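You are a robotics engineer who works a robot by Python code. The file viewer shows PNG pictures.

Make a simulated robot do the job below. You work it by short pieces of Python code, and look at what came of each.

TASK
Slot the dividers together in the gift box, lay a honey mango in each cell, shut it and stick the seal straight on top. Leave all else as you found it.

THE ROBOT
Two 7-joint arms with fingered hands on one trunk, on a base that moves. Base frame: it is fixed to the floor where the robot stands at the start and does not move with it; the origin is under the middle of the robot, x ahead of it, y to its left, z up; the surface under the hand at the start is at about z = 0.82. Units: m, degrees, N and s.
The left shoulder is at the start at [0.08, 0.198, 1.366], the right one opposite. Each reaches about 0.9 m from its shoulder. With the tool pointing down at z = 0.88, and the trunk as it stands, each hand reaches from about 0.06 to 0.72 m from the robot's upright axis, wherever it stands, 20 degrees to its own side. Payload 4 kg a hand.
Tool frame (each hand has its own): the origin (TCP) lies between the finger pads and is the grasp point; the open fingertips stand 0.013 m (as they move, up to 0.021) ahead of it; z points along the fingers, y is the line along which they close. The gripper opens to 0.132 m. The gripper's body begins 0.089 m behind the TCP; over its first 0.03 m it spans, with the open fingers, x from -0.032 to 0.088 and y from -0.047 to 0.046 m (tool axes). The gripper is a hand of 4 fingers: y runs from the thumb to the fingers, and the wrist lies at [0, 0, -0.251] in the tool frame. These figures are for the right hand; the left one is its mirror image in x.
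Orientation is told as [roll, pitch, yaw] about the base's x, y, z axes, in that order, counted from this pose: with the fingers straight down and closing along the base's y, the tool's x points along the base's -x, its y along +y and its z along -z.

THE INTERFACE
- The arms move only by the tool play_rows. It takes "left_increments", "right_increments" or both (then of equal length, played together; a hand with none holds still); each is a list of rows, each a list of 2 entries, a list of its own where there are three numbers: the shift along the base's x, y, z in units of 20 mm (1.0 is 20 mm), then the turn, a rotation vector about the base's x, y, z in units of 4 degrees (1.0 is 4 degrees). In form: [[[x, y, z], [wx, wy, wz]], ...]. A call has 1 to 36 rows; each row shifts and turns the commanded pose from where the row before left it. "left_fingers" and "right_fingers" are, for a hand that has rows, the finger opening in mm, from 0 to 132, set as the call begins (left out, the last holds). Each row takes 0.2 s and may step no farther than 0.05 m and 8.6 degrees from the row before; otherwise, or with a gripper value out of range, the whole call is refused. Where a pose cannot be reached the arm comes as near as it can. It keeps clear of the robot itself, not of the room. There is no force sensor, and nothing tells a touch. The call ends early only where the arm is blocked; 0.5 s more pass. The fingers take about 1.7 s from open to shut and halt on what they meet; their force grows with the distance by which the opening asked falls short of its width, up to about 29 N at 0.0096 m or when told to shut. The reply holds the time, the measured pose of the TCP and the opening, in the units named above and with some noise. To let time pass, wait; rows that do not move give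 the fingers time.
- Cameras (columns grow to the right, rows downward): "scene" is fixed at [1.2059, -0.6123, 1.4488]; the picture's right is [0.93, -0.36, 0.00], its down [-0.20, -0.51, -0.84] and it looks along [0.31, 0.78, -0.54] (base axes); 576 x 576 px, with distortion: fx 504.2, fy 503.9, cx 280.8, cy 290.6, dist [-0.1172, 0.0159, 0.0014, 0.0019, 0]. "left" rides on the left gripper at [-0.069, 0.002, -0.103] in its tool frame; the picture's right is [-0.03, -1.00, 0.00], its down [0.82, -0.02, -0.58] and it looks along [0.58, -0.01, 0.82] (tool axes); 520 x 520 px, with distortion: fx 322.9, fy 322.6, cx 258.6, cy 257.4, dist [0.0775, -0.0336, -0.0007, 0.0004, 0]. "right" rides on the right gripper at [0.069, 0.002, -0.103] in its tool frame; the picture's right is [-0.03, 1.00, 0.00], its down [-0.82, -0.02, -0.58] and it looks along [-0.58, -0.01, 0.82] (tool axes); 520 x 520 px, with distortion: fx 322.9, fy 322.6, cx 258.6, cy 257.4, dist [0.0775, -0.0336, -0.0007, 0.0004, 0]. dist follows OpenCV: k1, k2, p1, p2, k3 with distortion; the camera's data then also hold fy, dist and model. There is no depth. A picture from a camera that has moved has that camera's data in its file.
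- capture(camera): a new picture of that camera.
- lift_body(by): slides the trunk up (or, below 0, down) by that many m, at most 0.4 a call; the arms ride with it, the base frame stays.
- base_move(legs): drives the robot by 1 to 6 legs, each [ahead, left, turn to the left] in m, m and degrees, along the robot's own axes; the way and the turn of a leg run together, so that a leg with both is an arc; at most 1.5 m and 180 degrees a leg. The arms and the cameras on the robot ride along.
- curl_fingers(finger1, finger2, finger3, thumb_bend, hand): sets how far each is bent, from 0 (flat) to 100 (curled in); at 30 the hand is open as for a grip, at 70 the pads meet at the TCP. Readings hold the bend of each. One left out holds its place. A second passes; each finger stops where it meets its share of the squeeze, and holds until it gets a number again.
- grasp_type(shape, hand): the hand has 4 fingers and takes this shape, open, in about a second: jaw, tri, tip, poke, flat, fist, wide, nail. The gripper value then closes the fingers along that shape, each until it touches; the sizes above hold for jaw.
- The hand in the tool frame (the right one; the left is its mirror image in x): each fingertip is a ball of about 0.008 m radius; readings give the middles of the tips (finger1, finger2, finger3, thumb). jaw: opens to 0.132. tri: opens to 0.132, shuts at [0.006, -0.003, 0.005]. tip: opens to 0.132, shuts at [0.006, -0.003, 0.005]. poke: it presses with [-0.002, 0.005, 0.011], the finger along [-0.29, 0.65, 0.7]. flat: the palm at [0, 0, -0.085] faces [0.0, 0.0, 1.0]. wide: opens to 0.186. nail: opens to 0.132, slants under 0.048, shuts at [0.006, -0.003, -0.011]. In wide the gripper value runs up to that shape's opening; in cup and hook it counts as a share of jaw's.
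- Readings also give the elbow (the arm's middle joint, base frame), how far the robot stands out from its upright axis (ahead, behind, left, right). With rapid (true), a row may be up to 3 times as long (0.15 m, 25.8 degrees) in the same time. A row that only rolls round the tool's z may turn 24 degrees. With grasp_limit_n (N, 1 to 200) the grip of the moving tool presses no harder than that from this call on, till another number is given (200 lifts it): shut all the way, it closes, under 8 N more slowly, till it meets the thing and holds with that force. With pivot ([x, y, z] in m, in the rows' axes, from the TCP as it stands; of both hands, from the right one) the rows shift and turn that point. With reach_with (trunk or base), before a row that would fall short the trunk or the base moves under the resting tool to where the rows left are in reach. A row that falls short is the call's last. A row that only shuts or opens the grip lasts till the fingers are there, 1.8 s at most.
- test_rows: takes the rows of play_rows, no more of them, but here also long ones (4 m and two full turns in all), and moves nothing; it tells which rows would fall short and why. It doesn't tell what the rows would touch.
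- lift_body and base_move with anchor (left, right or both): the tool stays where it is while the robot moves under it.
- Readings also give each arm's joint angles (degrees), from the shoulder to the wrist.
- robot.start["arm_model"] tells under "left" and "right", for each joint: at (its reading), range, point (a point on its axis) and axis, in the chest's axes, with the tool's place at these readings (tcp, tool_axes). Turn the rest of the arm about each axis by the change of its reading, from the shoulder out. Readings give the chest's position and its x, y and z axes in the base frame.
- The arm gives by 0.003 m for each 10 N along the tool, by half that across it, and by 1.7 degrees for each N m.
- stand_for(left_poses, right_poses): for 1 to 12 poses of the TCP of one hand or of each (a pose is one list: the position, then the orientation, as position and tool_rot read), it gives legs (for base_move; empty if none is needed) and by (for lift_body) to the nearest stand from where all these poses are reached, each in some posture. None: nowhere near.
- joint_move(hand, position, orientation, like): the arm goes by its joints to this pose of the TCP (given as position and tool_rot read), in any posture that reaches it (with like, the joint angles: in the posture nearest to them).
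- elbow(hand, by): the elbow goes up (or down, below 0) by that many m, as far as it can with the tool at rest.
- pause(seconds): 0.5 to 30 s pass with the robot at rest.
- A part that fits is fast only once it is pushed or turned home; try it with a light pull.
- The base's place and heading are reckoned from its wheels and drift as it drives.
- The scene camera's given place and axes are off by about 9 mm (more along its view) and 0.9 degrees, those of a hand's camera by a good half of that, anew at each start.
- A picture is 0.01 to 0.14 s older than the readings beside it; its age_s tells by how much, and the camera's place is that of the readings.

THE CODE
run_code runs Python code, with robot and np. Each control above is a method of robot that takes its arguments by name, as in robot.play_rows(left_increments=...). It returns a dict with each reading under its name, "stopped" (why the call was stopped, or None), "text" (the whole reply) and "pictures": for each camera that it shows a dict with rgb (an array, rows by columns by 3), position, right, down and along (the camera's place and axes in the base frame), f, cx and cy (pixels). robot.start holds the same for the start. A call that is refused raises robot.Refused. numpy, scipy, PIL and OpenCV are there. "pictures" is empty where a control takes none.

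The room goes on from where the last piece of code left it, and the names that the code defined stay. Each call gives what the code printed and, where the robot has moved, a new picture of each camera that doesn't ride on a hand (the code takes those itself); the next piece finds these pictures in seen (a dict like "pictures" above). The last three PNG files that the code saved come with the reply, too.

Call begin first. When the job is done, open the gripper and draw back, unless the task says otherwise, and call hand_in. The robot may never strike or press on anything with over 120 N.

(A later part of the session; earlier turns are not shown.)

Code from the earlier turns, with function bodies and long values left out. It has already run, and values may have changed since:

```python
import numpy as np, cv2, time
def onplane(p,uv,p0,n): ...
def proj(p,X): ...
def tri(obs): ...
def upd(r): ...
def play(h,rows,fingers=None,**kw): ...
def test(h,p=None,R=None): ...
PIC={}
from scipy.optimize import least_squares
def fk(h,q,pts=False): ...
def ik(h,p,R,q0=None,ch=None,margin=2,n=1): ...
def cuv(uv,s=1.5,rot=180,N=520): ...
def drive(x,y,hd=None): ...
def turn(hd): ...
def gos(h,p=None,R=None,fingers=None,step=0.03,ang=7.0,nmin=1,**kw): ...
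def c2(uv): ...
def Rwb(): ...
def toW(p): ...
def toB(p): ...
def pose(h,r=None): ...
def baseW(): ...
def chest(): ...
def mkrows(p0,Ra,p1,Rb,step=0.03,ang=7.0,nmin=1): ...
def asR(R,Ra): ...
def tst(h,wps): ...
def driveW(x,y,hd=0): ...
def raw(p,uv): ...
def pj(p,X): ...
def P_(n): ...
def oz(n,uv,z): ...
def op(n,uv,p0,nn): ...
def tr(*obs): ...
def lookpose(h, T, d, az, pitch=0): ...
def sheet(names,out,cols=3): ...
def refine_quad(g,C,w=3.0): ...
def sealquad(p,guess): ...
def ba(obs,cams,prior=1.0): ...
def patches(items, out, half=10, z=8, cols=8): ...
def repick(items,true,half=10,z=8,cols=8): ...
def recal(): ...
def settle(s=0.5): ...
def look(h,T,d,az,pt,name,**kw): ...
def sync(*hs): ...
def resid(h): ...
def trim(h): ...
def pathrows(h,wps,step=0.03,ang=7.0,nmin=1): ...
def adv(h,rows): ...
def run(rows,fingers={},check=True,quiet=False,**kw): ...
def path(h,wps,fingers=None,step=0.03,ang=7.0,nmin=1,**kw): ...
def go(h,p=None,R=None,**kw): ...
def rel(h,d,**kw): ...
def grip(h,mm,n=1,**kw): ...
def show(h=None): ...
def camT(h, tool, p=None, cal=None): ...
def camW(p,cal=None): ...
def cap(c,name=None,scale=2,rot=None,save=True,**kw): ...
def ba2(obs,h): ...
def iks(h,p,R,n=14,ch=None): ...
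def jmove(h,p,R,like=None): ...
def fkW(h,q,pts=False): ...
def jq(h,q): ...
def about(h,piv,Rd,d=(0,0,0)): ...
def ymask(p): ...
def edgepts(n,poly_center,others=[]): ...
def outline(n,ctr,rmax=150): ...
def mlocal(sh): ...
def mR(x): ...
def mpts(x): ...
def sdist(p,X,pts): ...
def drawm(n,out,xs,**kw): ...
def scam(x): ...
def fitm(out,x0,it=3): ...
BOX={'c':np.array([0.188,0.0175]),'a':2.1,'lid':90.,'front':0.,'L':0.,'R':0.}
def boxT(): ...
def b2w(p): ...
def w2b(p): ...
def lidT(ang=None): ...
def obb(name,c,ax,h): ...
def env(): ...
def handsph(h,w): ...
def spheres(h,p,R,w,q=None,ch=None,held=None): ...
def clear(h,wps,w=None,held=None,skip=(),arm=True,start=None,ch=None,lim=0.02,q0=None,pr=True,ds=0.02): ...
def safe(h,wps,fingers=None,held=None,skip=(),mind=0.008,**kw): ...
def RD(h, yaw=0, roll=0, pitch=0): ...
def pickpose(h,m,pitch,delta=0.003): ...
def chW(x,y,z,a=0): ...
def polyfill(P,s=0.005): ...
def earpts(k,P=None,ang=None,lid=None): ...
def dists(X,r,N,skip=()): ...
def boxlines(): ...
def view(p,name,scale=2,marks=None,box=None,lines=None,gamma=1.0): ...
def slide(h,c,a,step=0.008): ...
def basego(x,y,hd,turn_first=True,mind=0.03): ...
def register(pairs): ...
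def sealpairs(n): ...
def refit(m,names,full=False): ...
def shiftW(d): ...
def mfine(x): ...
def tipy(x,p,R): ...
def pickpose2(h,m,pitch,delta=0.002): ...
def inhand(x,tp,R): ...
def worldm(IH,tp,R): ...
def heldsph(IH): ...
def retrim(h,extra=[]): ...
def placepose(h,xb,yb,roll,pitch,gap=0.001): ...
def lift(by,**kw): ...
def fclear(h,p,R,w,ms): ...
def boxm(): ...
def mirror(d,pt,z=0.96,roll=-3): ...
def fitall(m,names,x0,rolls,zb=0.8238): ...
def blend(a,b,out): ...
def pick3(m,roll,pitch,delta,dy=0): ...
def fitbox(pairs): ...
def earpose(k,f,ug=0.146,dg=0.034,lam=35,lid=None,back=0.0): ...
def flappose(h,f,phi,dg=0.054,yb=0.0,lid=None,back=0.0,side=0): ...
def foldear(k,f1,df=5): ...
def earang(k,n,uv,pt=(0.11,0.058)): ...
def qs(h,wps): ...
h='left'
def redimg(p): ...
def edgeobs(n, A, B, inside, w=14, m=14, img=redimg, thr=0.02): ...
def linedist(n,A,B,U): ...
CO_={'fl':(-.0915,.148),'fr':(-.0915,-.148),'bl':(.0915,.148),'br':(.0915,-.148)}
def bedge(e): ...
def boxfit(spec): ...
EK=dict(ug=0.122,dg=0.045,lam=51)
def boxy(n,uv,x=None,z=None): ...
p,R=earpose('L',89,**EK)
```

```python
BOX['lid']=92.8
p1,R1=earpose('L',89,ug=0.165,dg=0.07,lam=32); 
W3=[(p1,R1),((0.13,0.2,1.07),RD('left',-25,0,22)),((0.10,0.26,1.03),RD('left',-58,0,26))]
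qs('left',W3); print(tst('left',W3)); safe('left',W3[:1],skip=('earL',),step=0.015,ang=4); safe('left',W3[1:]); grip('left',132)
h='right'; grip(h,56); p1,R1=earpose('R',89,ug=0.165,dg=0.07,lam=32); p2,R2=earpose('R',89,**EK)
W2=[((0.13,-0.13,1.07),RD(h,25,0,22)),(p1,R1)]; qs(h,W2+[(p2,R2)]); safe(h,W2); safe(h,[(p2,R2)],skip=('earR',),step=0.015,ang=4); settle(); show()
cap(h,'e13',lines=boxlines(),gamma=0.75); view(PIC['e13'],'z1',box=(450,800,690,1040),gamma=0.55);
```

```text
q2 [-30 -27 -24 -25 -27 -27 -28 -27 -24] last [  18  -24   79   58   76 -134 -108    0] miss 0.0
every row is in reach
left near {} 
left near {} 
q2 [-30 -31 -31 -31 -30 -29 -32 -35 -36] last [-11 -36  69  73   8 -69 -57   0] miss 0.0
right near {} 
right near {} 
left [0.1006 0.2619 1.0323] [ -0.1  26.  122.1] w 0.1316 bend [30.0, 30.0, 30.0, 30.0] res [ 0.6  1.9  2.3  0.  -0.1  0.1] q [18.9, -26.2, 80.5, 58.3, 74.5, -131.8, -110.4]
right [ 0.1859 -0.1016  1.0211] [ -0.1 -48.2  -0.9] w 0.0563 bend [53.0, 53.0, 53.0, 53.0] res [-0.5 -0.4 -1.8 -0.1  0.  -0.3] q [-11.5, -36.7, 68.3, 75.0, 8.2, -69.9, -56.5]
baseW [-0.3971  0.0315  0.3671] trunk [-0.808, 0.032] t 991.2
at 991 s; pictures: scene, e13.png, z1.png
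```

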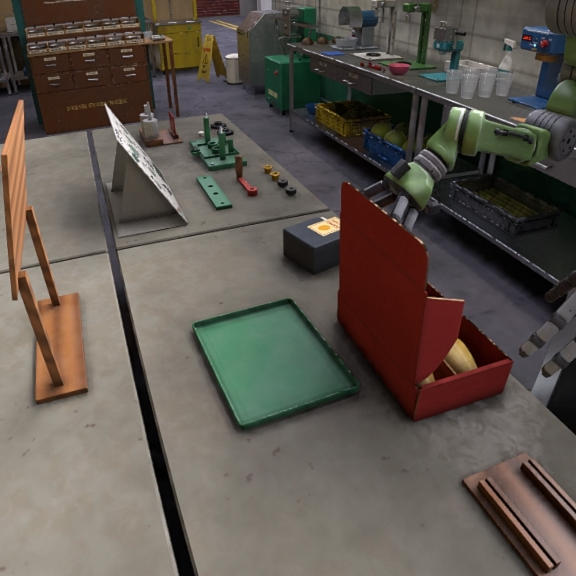

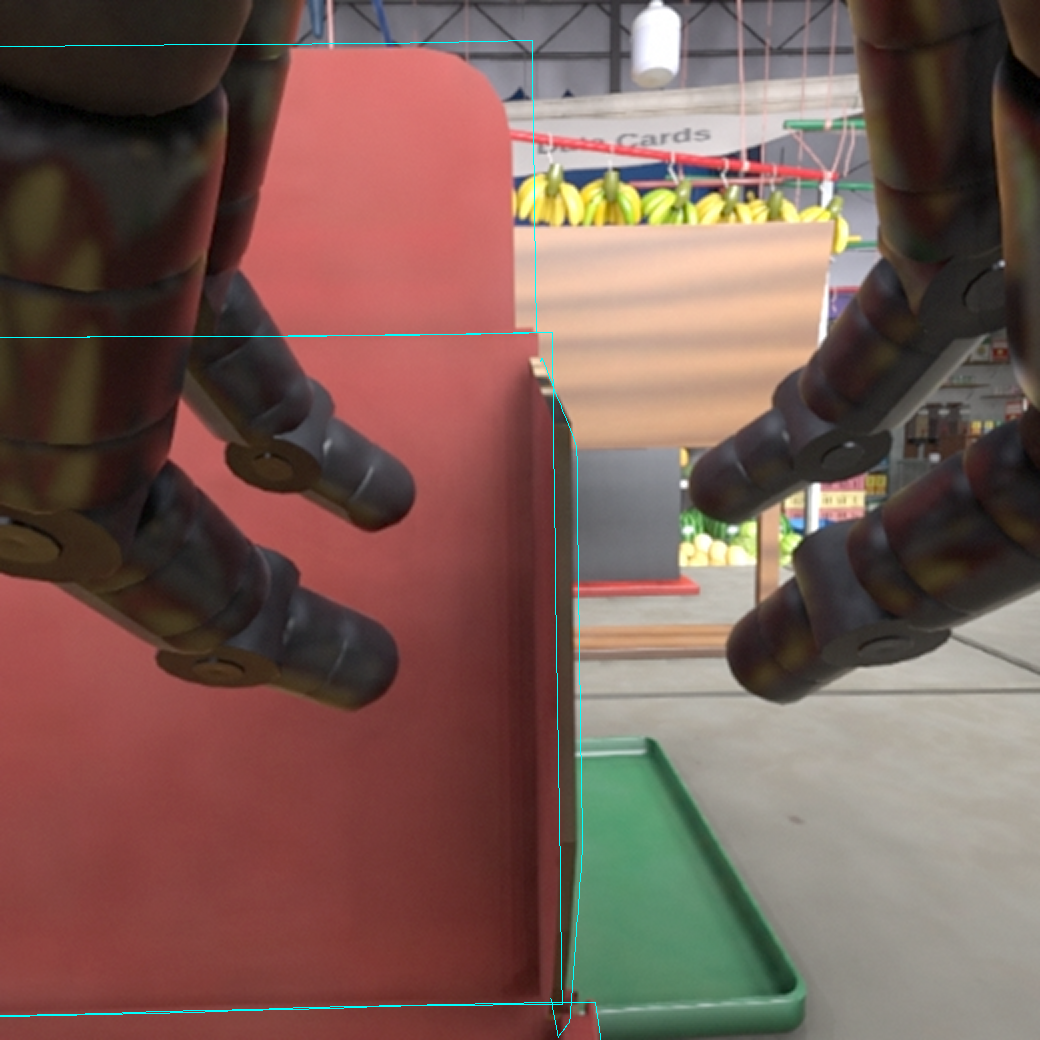

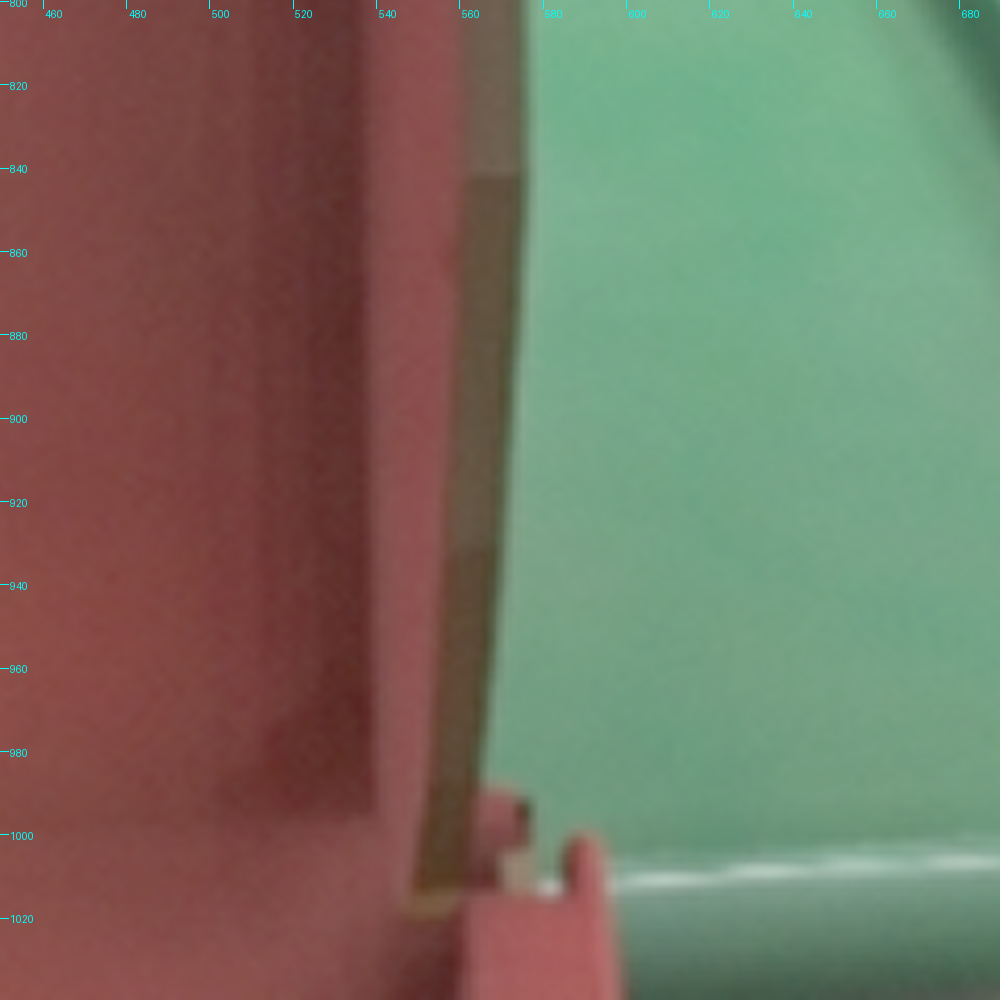

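```python
BOX['R']=89; grip(h,0,grasp_limit_n=12); foldear('R',92.2,df=1.6); grip(h,56); settle(2.0)
p,R=earpose('R',89,**EK); go(h,p,R); settle(); BOX['R']=89; cap(h,'e14',save=False); view(PIC['e14'],'z1',box=(450,800,690,1040),gamma=0.55);
```

```text
at 1001 s; pictures: scene, z1.png
```

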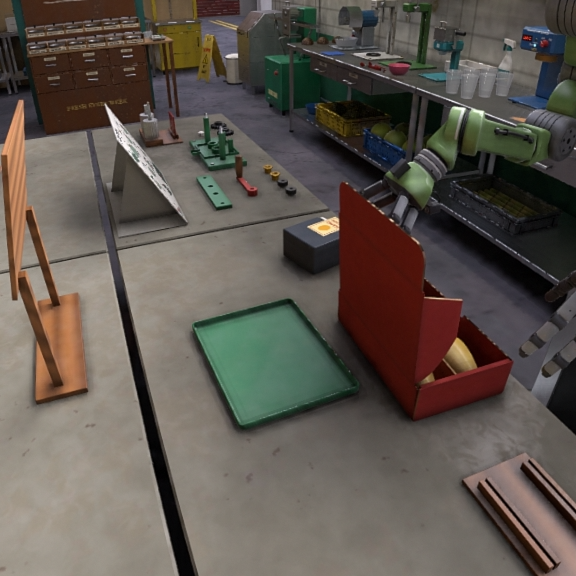

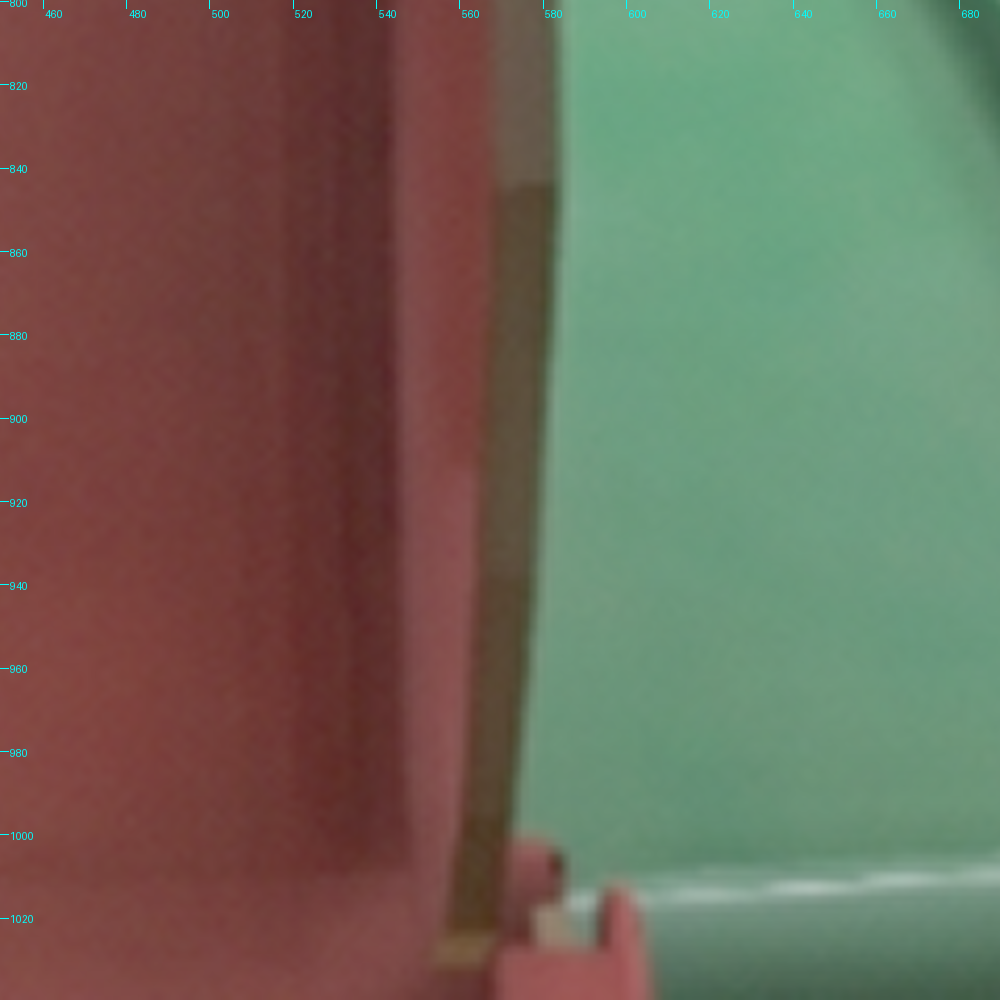

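```python
cap('left','g1',save=False); boxfit([('g1',['flb-blb','blb-blt','flb-frb','frt-brt','frb-frt'])]); view(PIC['g1'],'g1',lines=boxlines(),gamma=0.75); view(PIC['e14'],'e14',lines=boxlines(),gamma=0.75);
```

```text
box [ 0.1433  0.0346 -0.611 ] [('g1', 'flb-blb', 13, np.float64(-0.9)), ('g1', 'blb-blt', 14, np.float64(0.4)), ('g1', 'flb-frb', 10, np.float64(0.9)), ('g1', 'frt-brt', 13, np.float64(1.9)), ('g1', 'frb-frt', 11, np.float64(-2.2))]
at 1001 s; pictures: g1.png, e14.png
```

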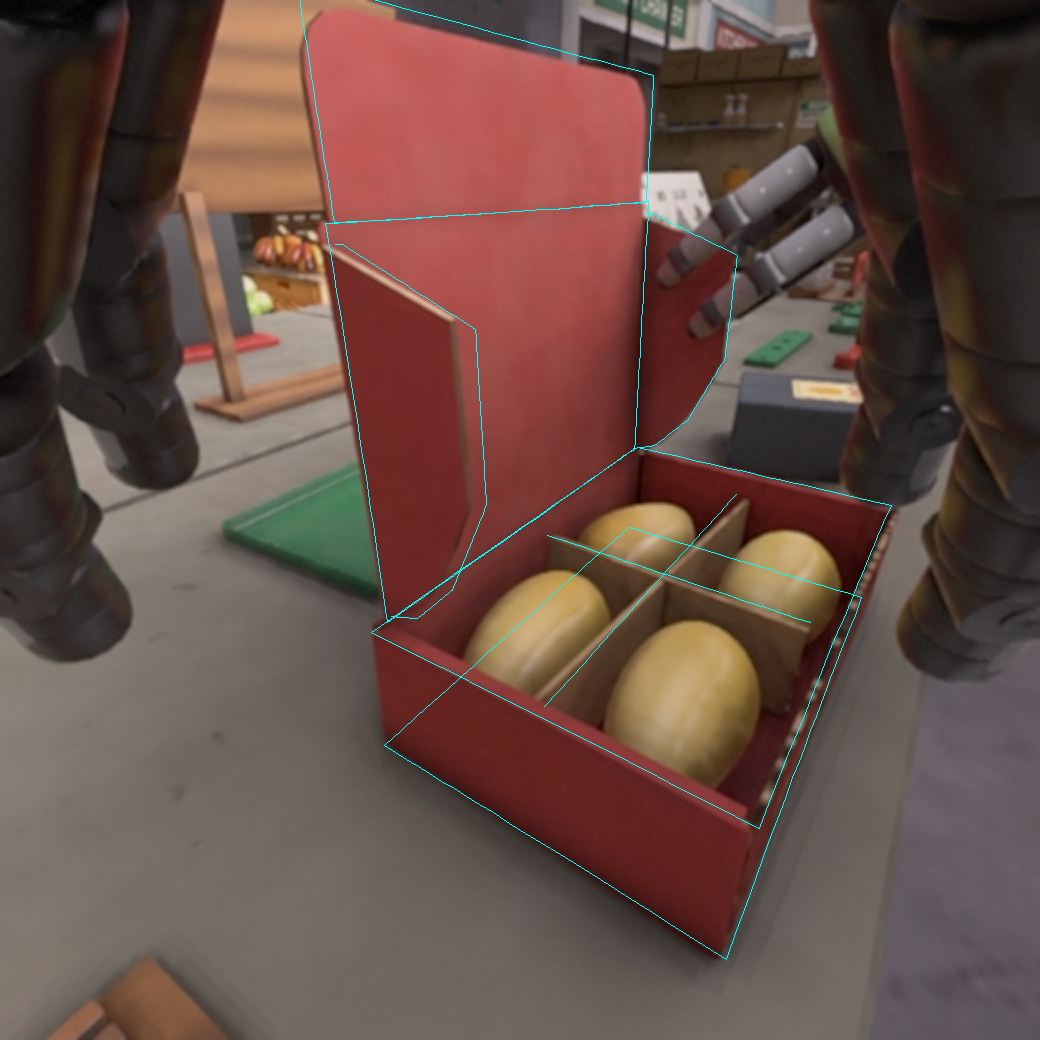

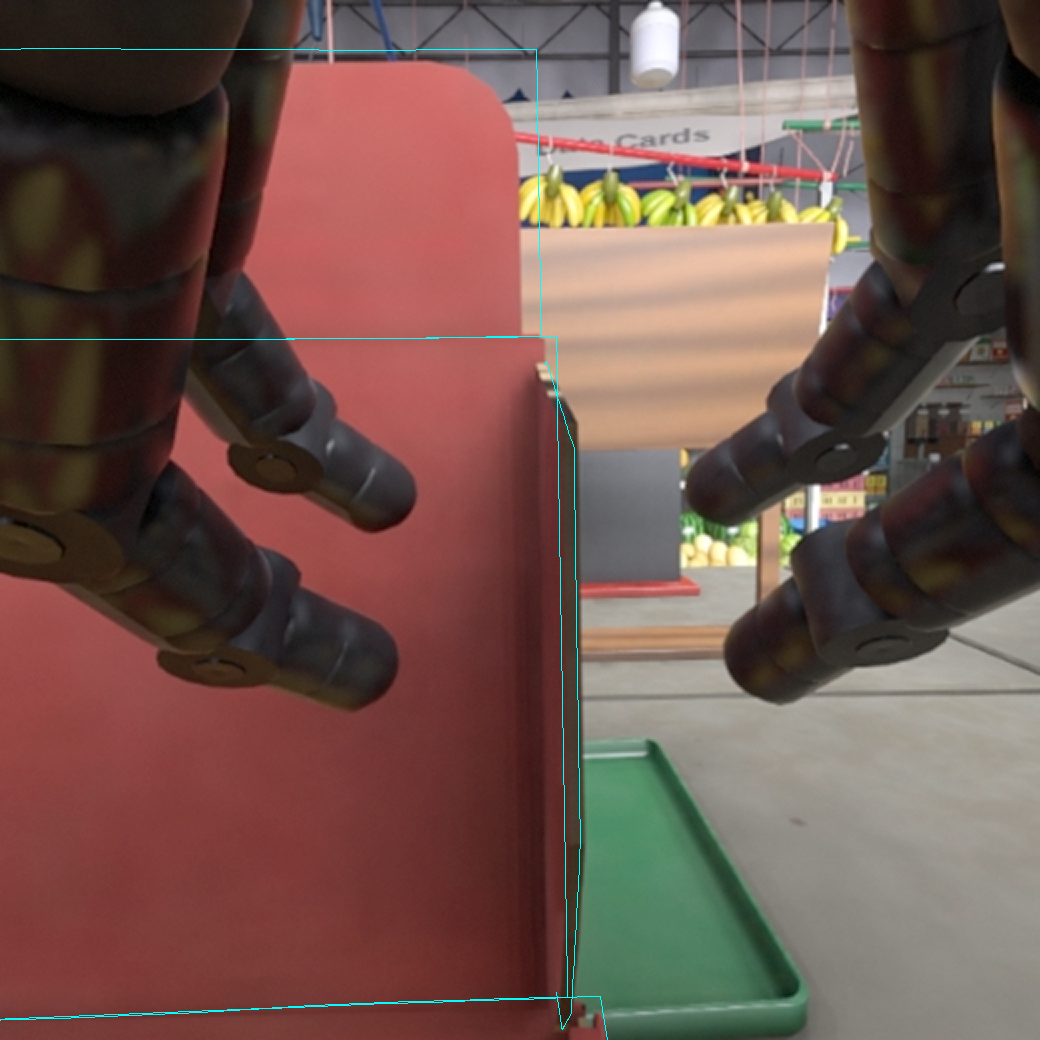

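```python
def ptfit(obs):
    def f(v):
        BOX.update(c=v[:2].copy(),a=v[2]); return np.concatenate([pj(PIC[n],b2w(list(CO_[k[:2]])+[0.894 if k[2]=='t' else 0.8195]))[0]-uv for n,k,uv in obs])
    s=least_squares(f,np.r_[BOX['c'],BOX['a']],x_scale=[.001,.001,.3],loss='soft_l1',f_scale=2); print(np.round(s.x,4),np.round(f(s.x),1)); boxm()
ptfit([('g1','blt',(374,624)),('g1','blb',(383,741)),('g1','flb',(724,960)),('g1','flt',(750,822)),('g1','frt',(897,514)),('e14','brt',(601,1012))])
BOX['lid']=94.5; view(PIC['g1'],'g1',lines=boxlines(),gamma=0.75); view(PIC['e14'],'e14',lines=boxlines(),gamma=0.75);
```

```text
[ 0.1421  0.0344 -1.8661] [-2.6  4.9  1.4  0.5 -4.9  0.1  1.   7.4  1.2 -6.1  9.8 -1.8]
at 1001 s; pictures: g1.png, e14.png
```

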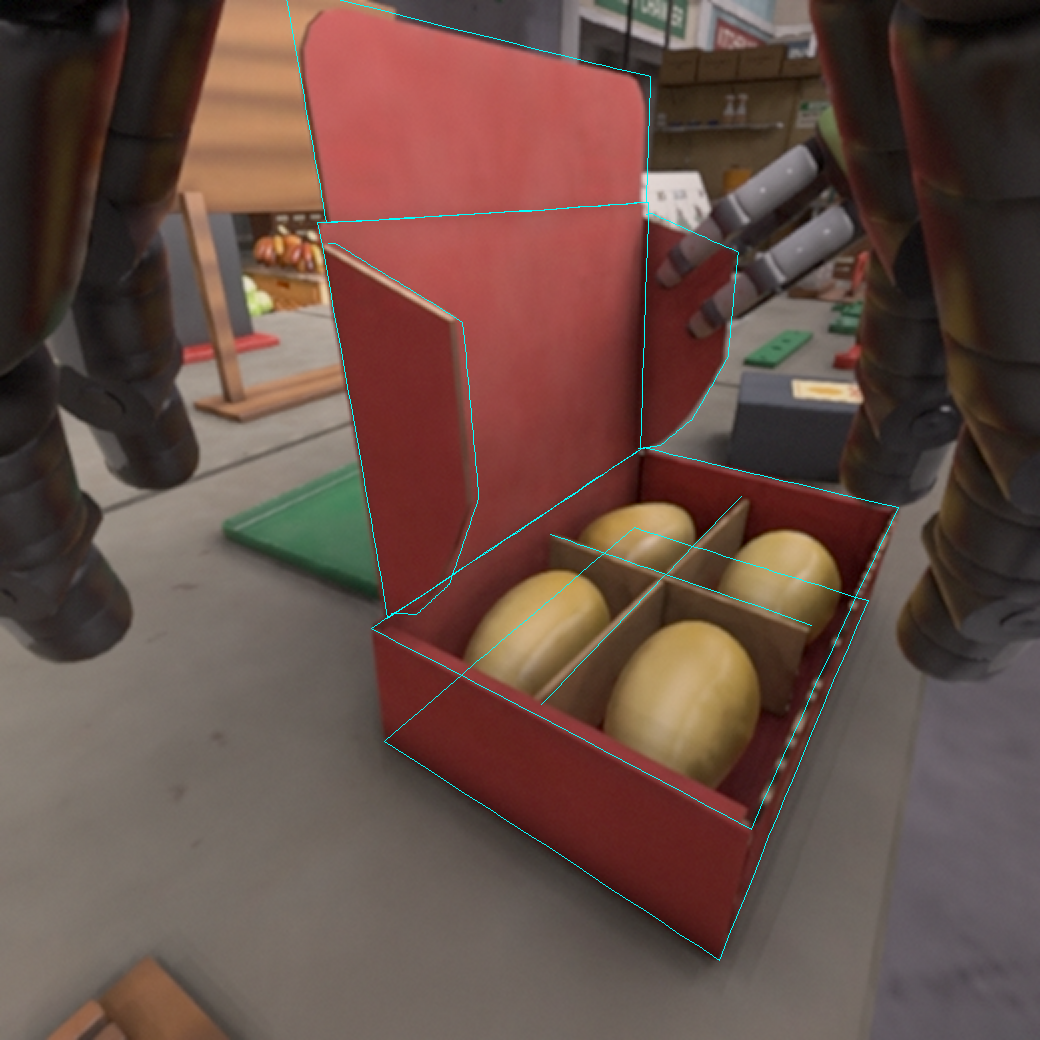

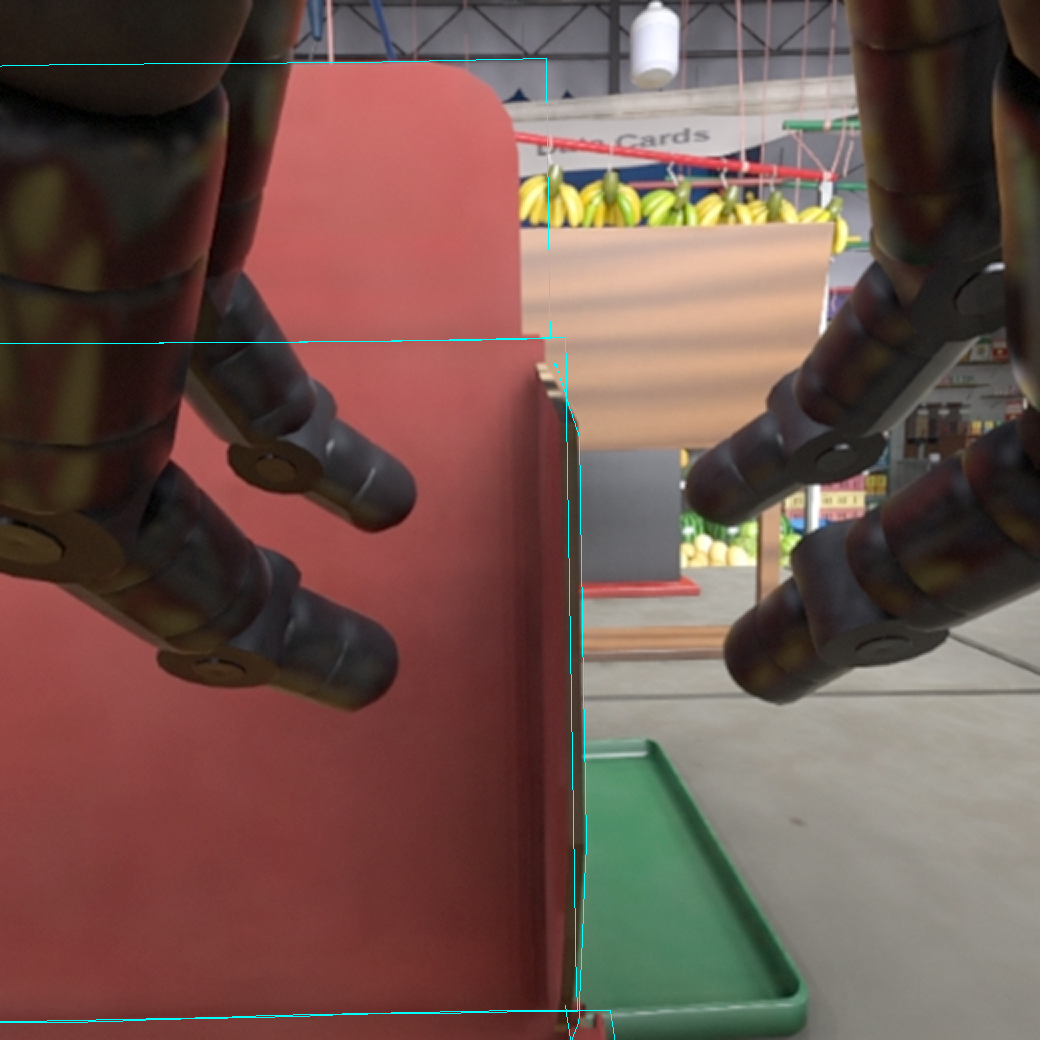

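```python
BOX.update(c=np.array([0.1421,0.0356]),lid=94.2,R=86.5); LW=0.134; boxm()
EK=dict(ug=0.122,dg=0.047,lam=53)
qs(h,[earpose('R',f,**EK) for f in (86.5,100,126)]); clear(h,[earpose('R',f,**EK) for f in (86.5,100,113,126)],3,skip=('earR',))
go(h,*earpose('R',86.5,**EK)); grip(h,0,grasp_limit_n=10); foldear('R',126.5,df=3.5); settle(2); cap(h,'e15',lines=boxlines(),gamma=0.75)
foldear('R',90.3,df=3.5); grip(h,56); settle(2.0); cap(h,'e16',save=False); view(PIC['e16'],'z1',box=(450,800,690,1040),gamma=0.55); view(PIC['e16'],'e16',lines=boxlines(),gamma=0.75);
```

```text
q2 [-36 -37 -37 -36 -34 -32 -26 -19 -11] last [ -30  -11   61   52  -15 -101    6    0] miss 0.0
right near {'lid': (11, 'finger', 3)}
at 1015 s; pictures: scene, e15.png, z1.png, e16.png
```

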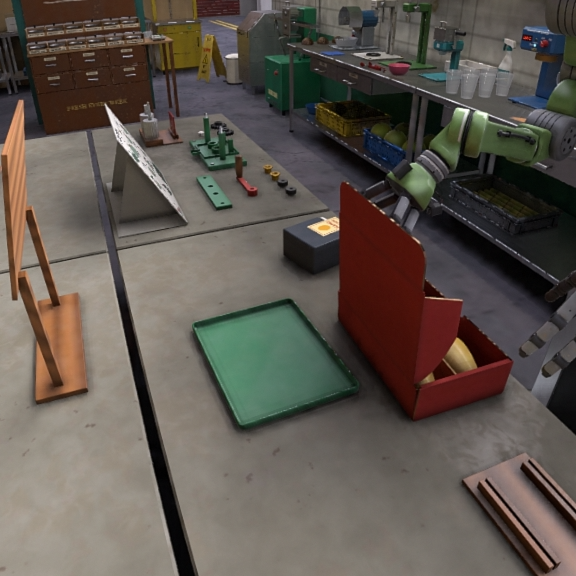

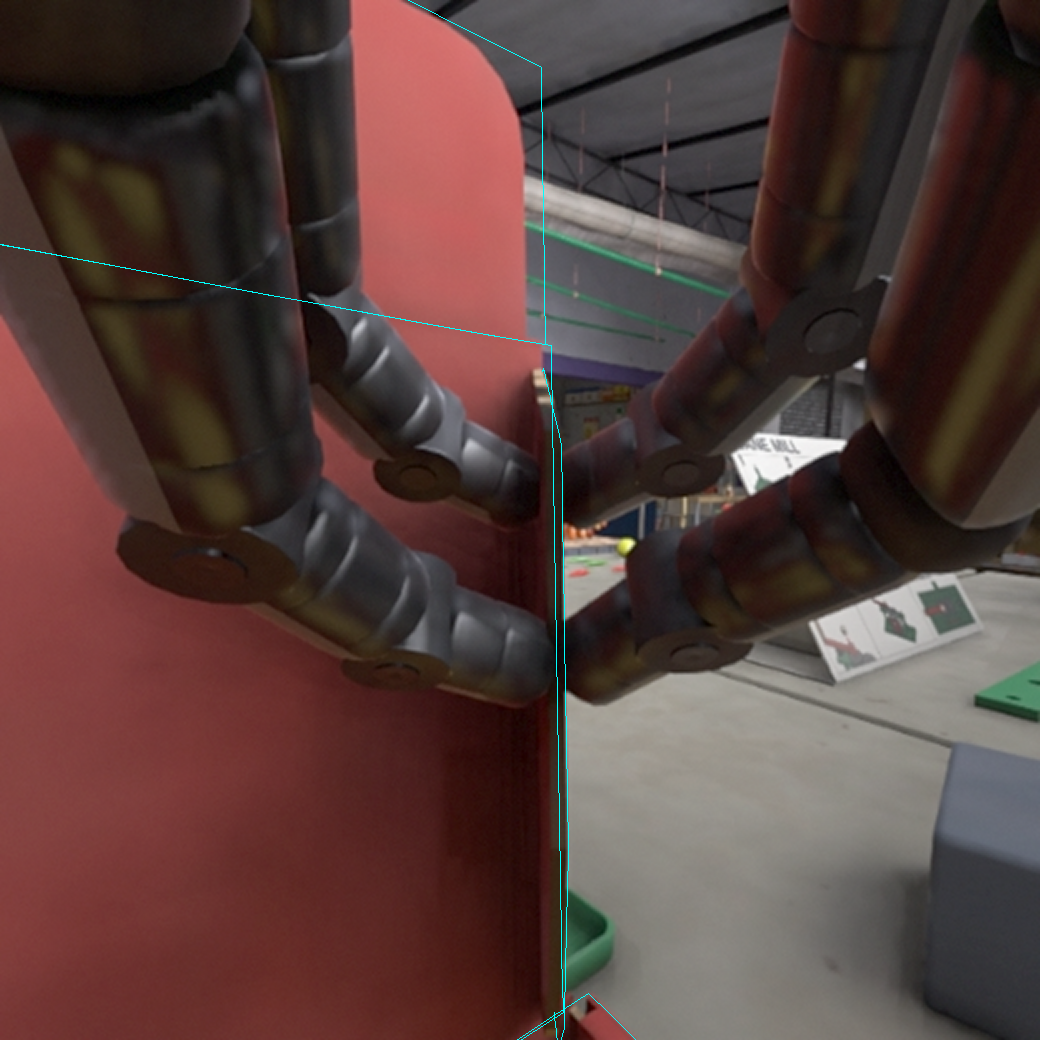

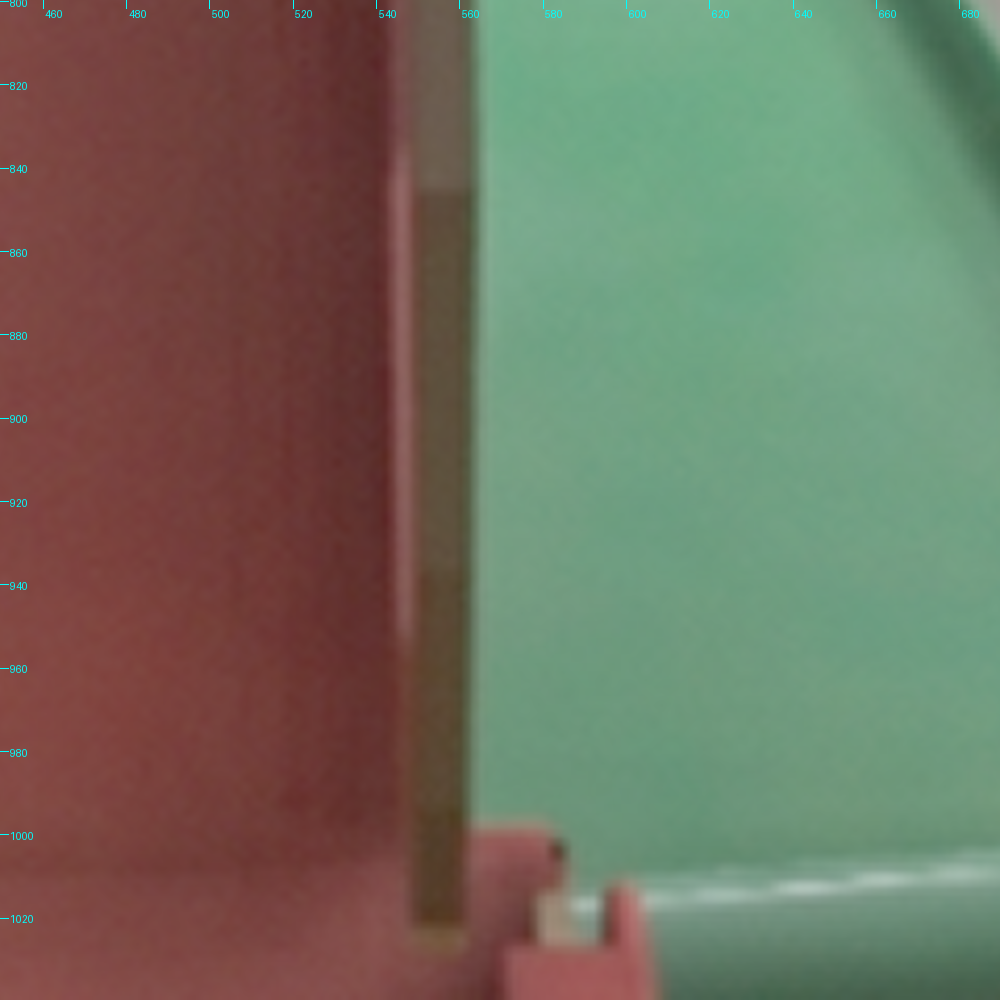

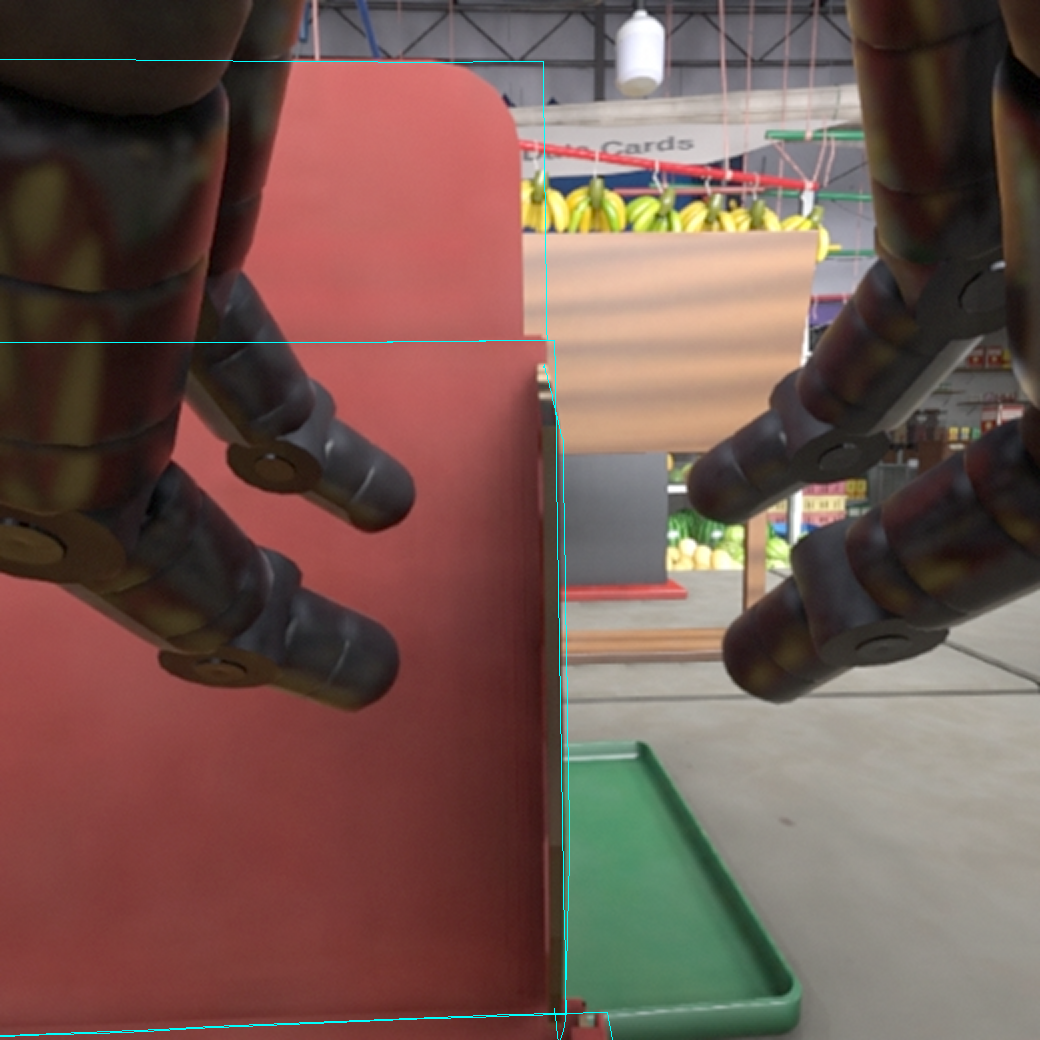

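```python
BOX['R']=90.5
p1,R1=earpose('R',90,ug=0.17,dg=0.072,lam=32)
FK=dict(dg=0.05,yb=-0.01)
phi=lambda f:np.interp(f,[0,20,102],[16,24,86])
pf,Rf=flappose(h,0,phi(0),back=0.045,**FK); print(pf)
W2=[(p1,R1),((0.15,-0.10,1.13),RD(h,25,10,22)),((0.17,-0.03,1.17),RD(h,70,18,8)),(pf,Rf)]
WF_=[flappose(h,f,phi(f),**FK) for f in (0,20,40,60,80,102)]
o=qs(h,W2+WF_); print(np.round(o[2::3])); print(tst(h,W2+WF_)); clear(h,W2[1:],56,start=W2[0],lim=0.03)
```

```text
[0.2339 0.0226 1.168 ]
q2 [-35 -32 -28 -27 -26 -25 -19 -11  -4   6  16  25  25  25  25  20  15  11   5  -1  -6 -10 -14 -17 -19 -21 -22 -22 -21 -19] last [-37 -19  31  85 -63 -47 -93   0] miss 0.0
[[ -10.  -28.   87.   58.   29. -109.  -44.    0.]
 [  -9.  -25.   94.   55.   41. -125.  -65.    0.]
 [ -17.   -4.   89.   42.   48. -139.  -93.    0.]
 [ -21.   25.   66.   30.   44. -135. -109.    0.]
 [ -21.   25.   59.   33.   39. -127. -114.    0.]
 [ -23.   11.   64.   46.   33. -123. -116.    0.]
 [ -27.   -6.   63.   66.   16. -107. -122.    0.]
 [ -32.  -17.   56.   80.   -3.  -86. -124.    0.]
 [ -35.  -22.   46.   86.  -27.  -64. -118.    0.]
 [ -37.  -19.   31.   85.  -63.  -47.  -93.    0.]]
every row is in reach
right near {'front': (28, 'finger', 2)}
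at 1015 s; pictures: scene
```

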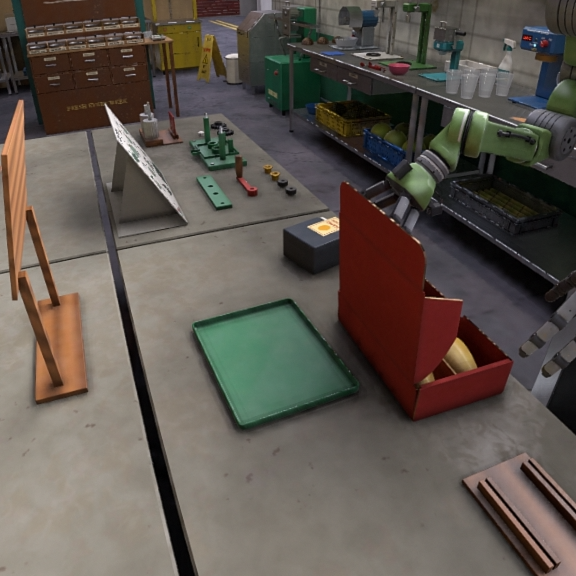

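```python
safe(h,W2[:1],skip=('earR',),step=0.015,ang=4); safe(h,W2[1:]); settle(); show('right'); cap(h,'h1',lines=boxlines(),gamma=0.75)
safe(h,[flappose(h,0,phi(0),**FK)],skip=('front',),step=0.01); settle(); cap(h,'h2',lines=boxlines(),gamma=0.75); cap('left','h2l',lines=boxlines(),gamma=0.75);
```

```text
right near {} 
right near {} 
right [0.2331 0.0242 1.166 ] [-16.    0.1  88.1] w 0.0556 bend [53.0, 53.0, 53.0, 53.0] res [-0.8  1.6 -2.  -0.1  0.  -0.1] q [-21.4, 25.4, 65.0, 32.9, 46.4, -139.0, -106.2]
right near {}
at 1023 s; pictures: scene, h1.png, h2.png, h2l.png
```

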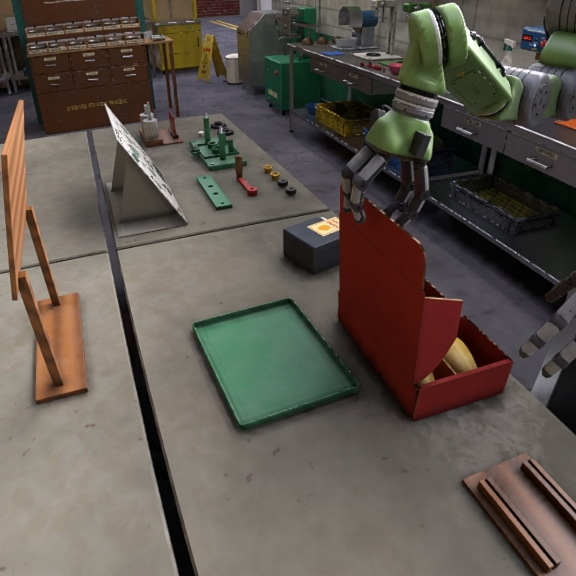

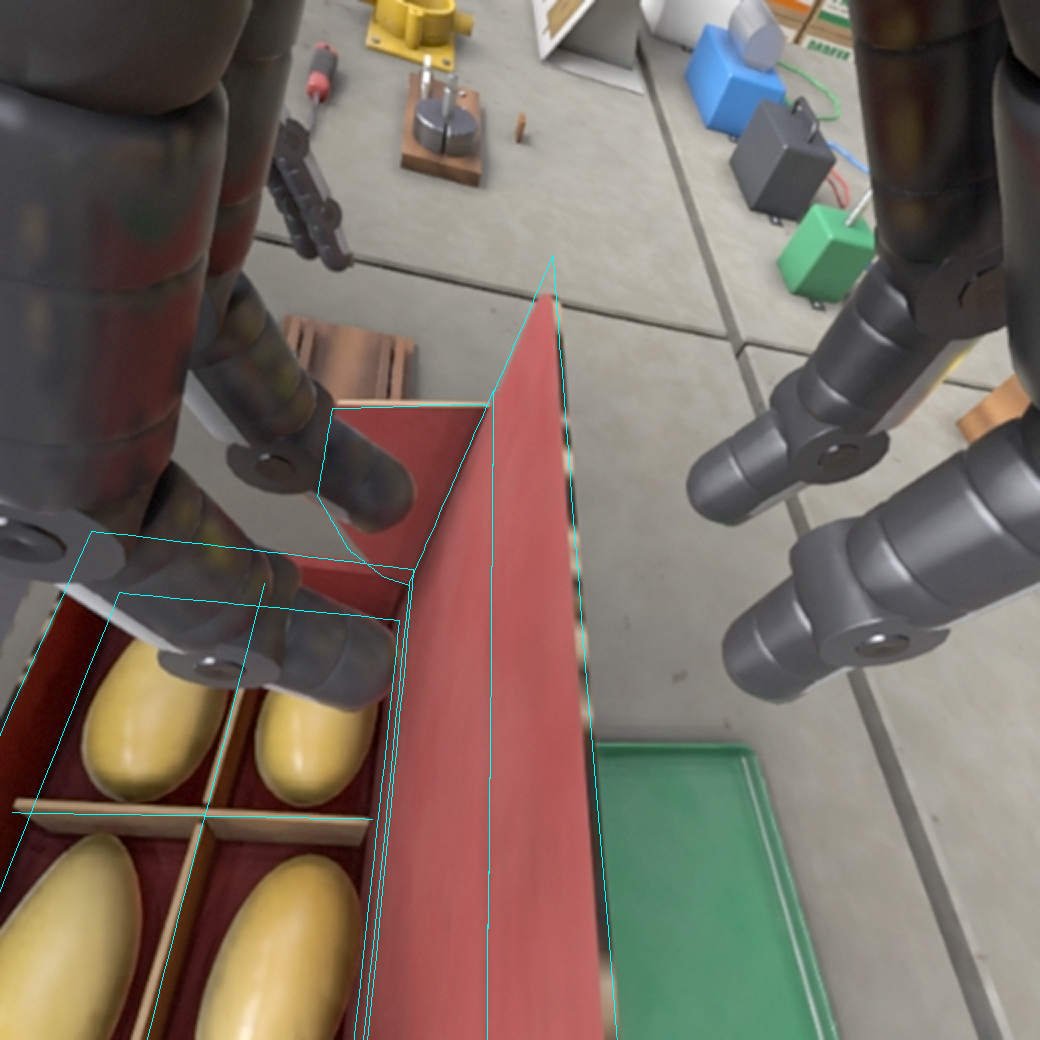

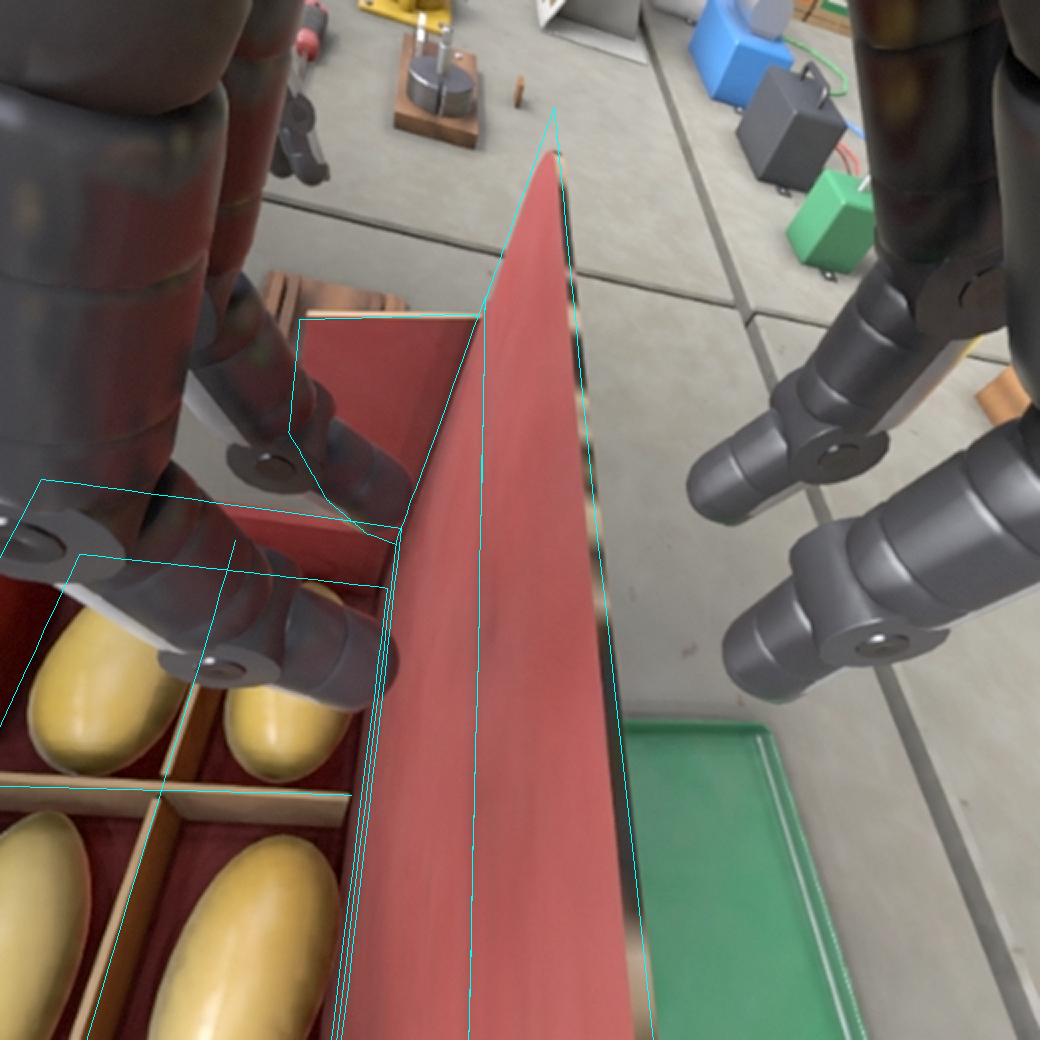

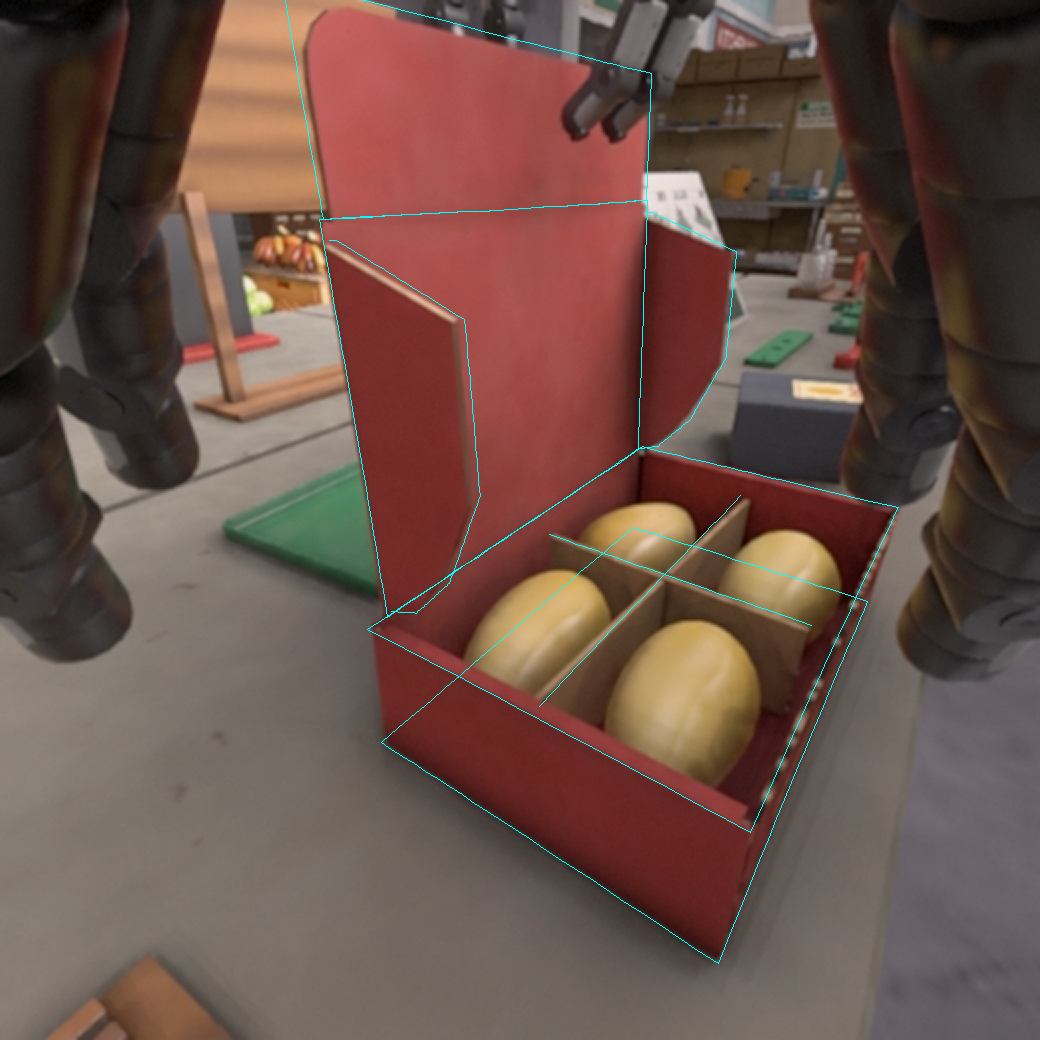

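```python
def foldflap(f1,df=4):
    f0=BOX['front']; n=int(np.ceil(abs(f1-f0)/df))
    path('right',[flappose('right',f,phi(f),**FK) for f in np.linspace(f0,f1,n+1)[1:]],step=0.02,ang=6); BOX['front']=f1
grip(h,0,grasp_limit_n=12); foldflap(20); settle(); cap(h,'h3',lines=boxlines(),gamma=0.75)
foldflap(50); settle(); cap(h,'h4',lines=boxlines(),gamma=0.75); cap('left','h4l',lines=boxlines(),gamma=0.75);
```

```text
off aim right [-1.3 -1.7  7.6  0.1 -0.5 -0.3]
at 1031 s; pictures: scene, h3.png, h4.png, h4l.png
```

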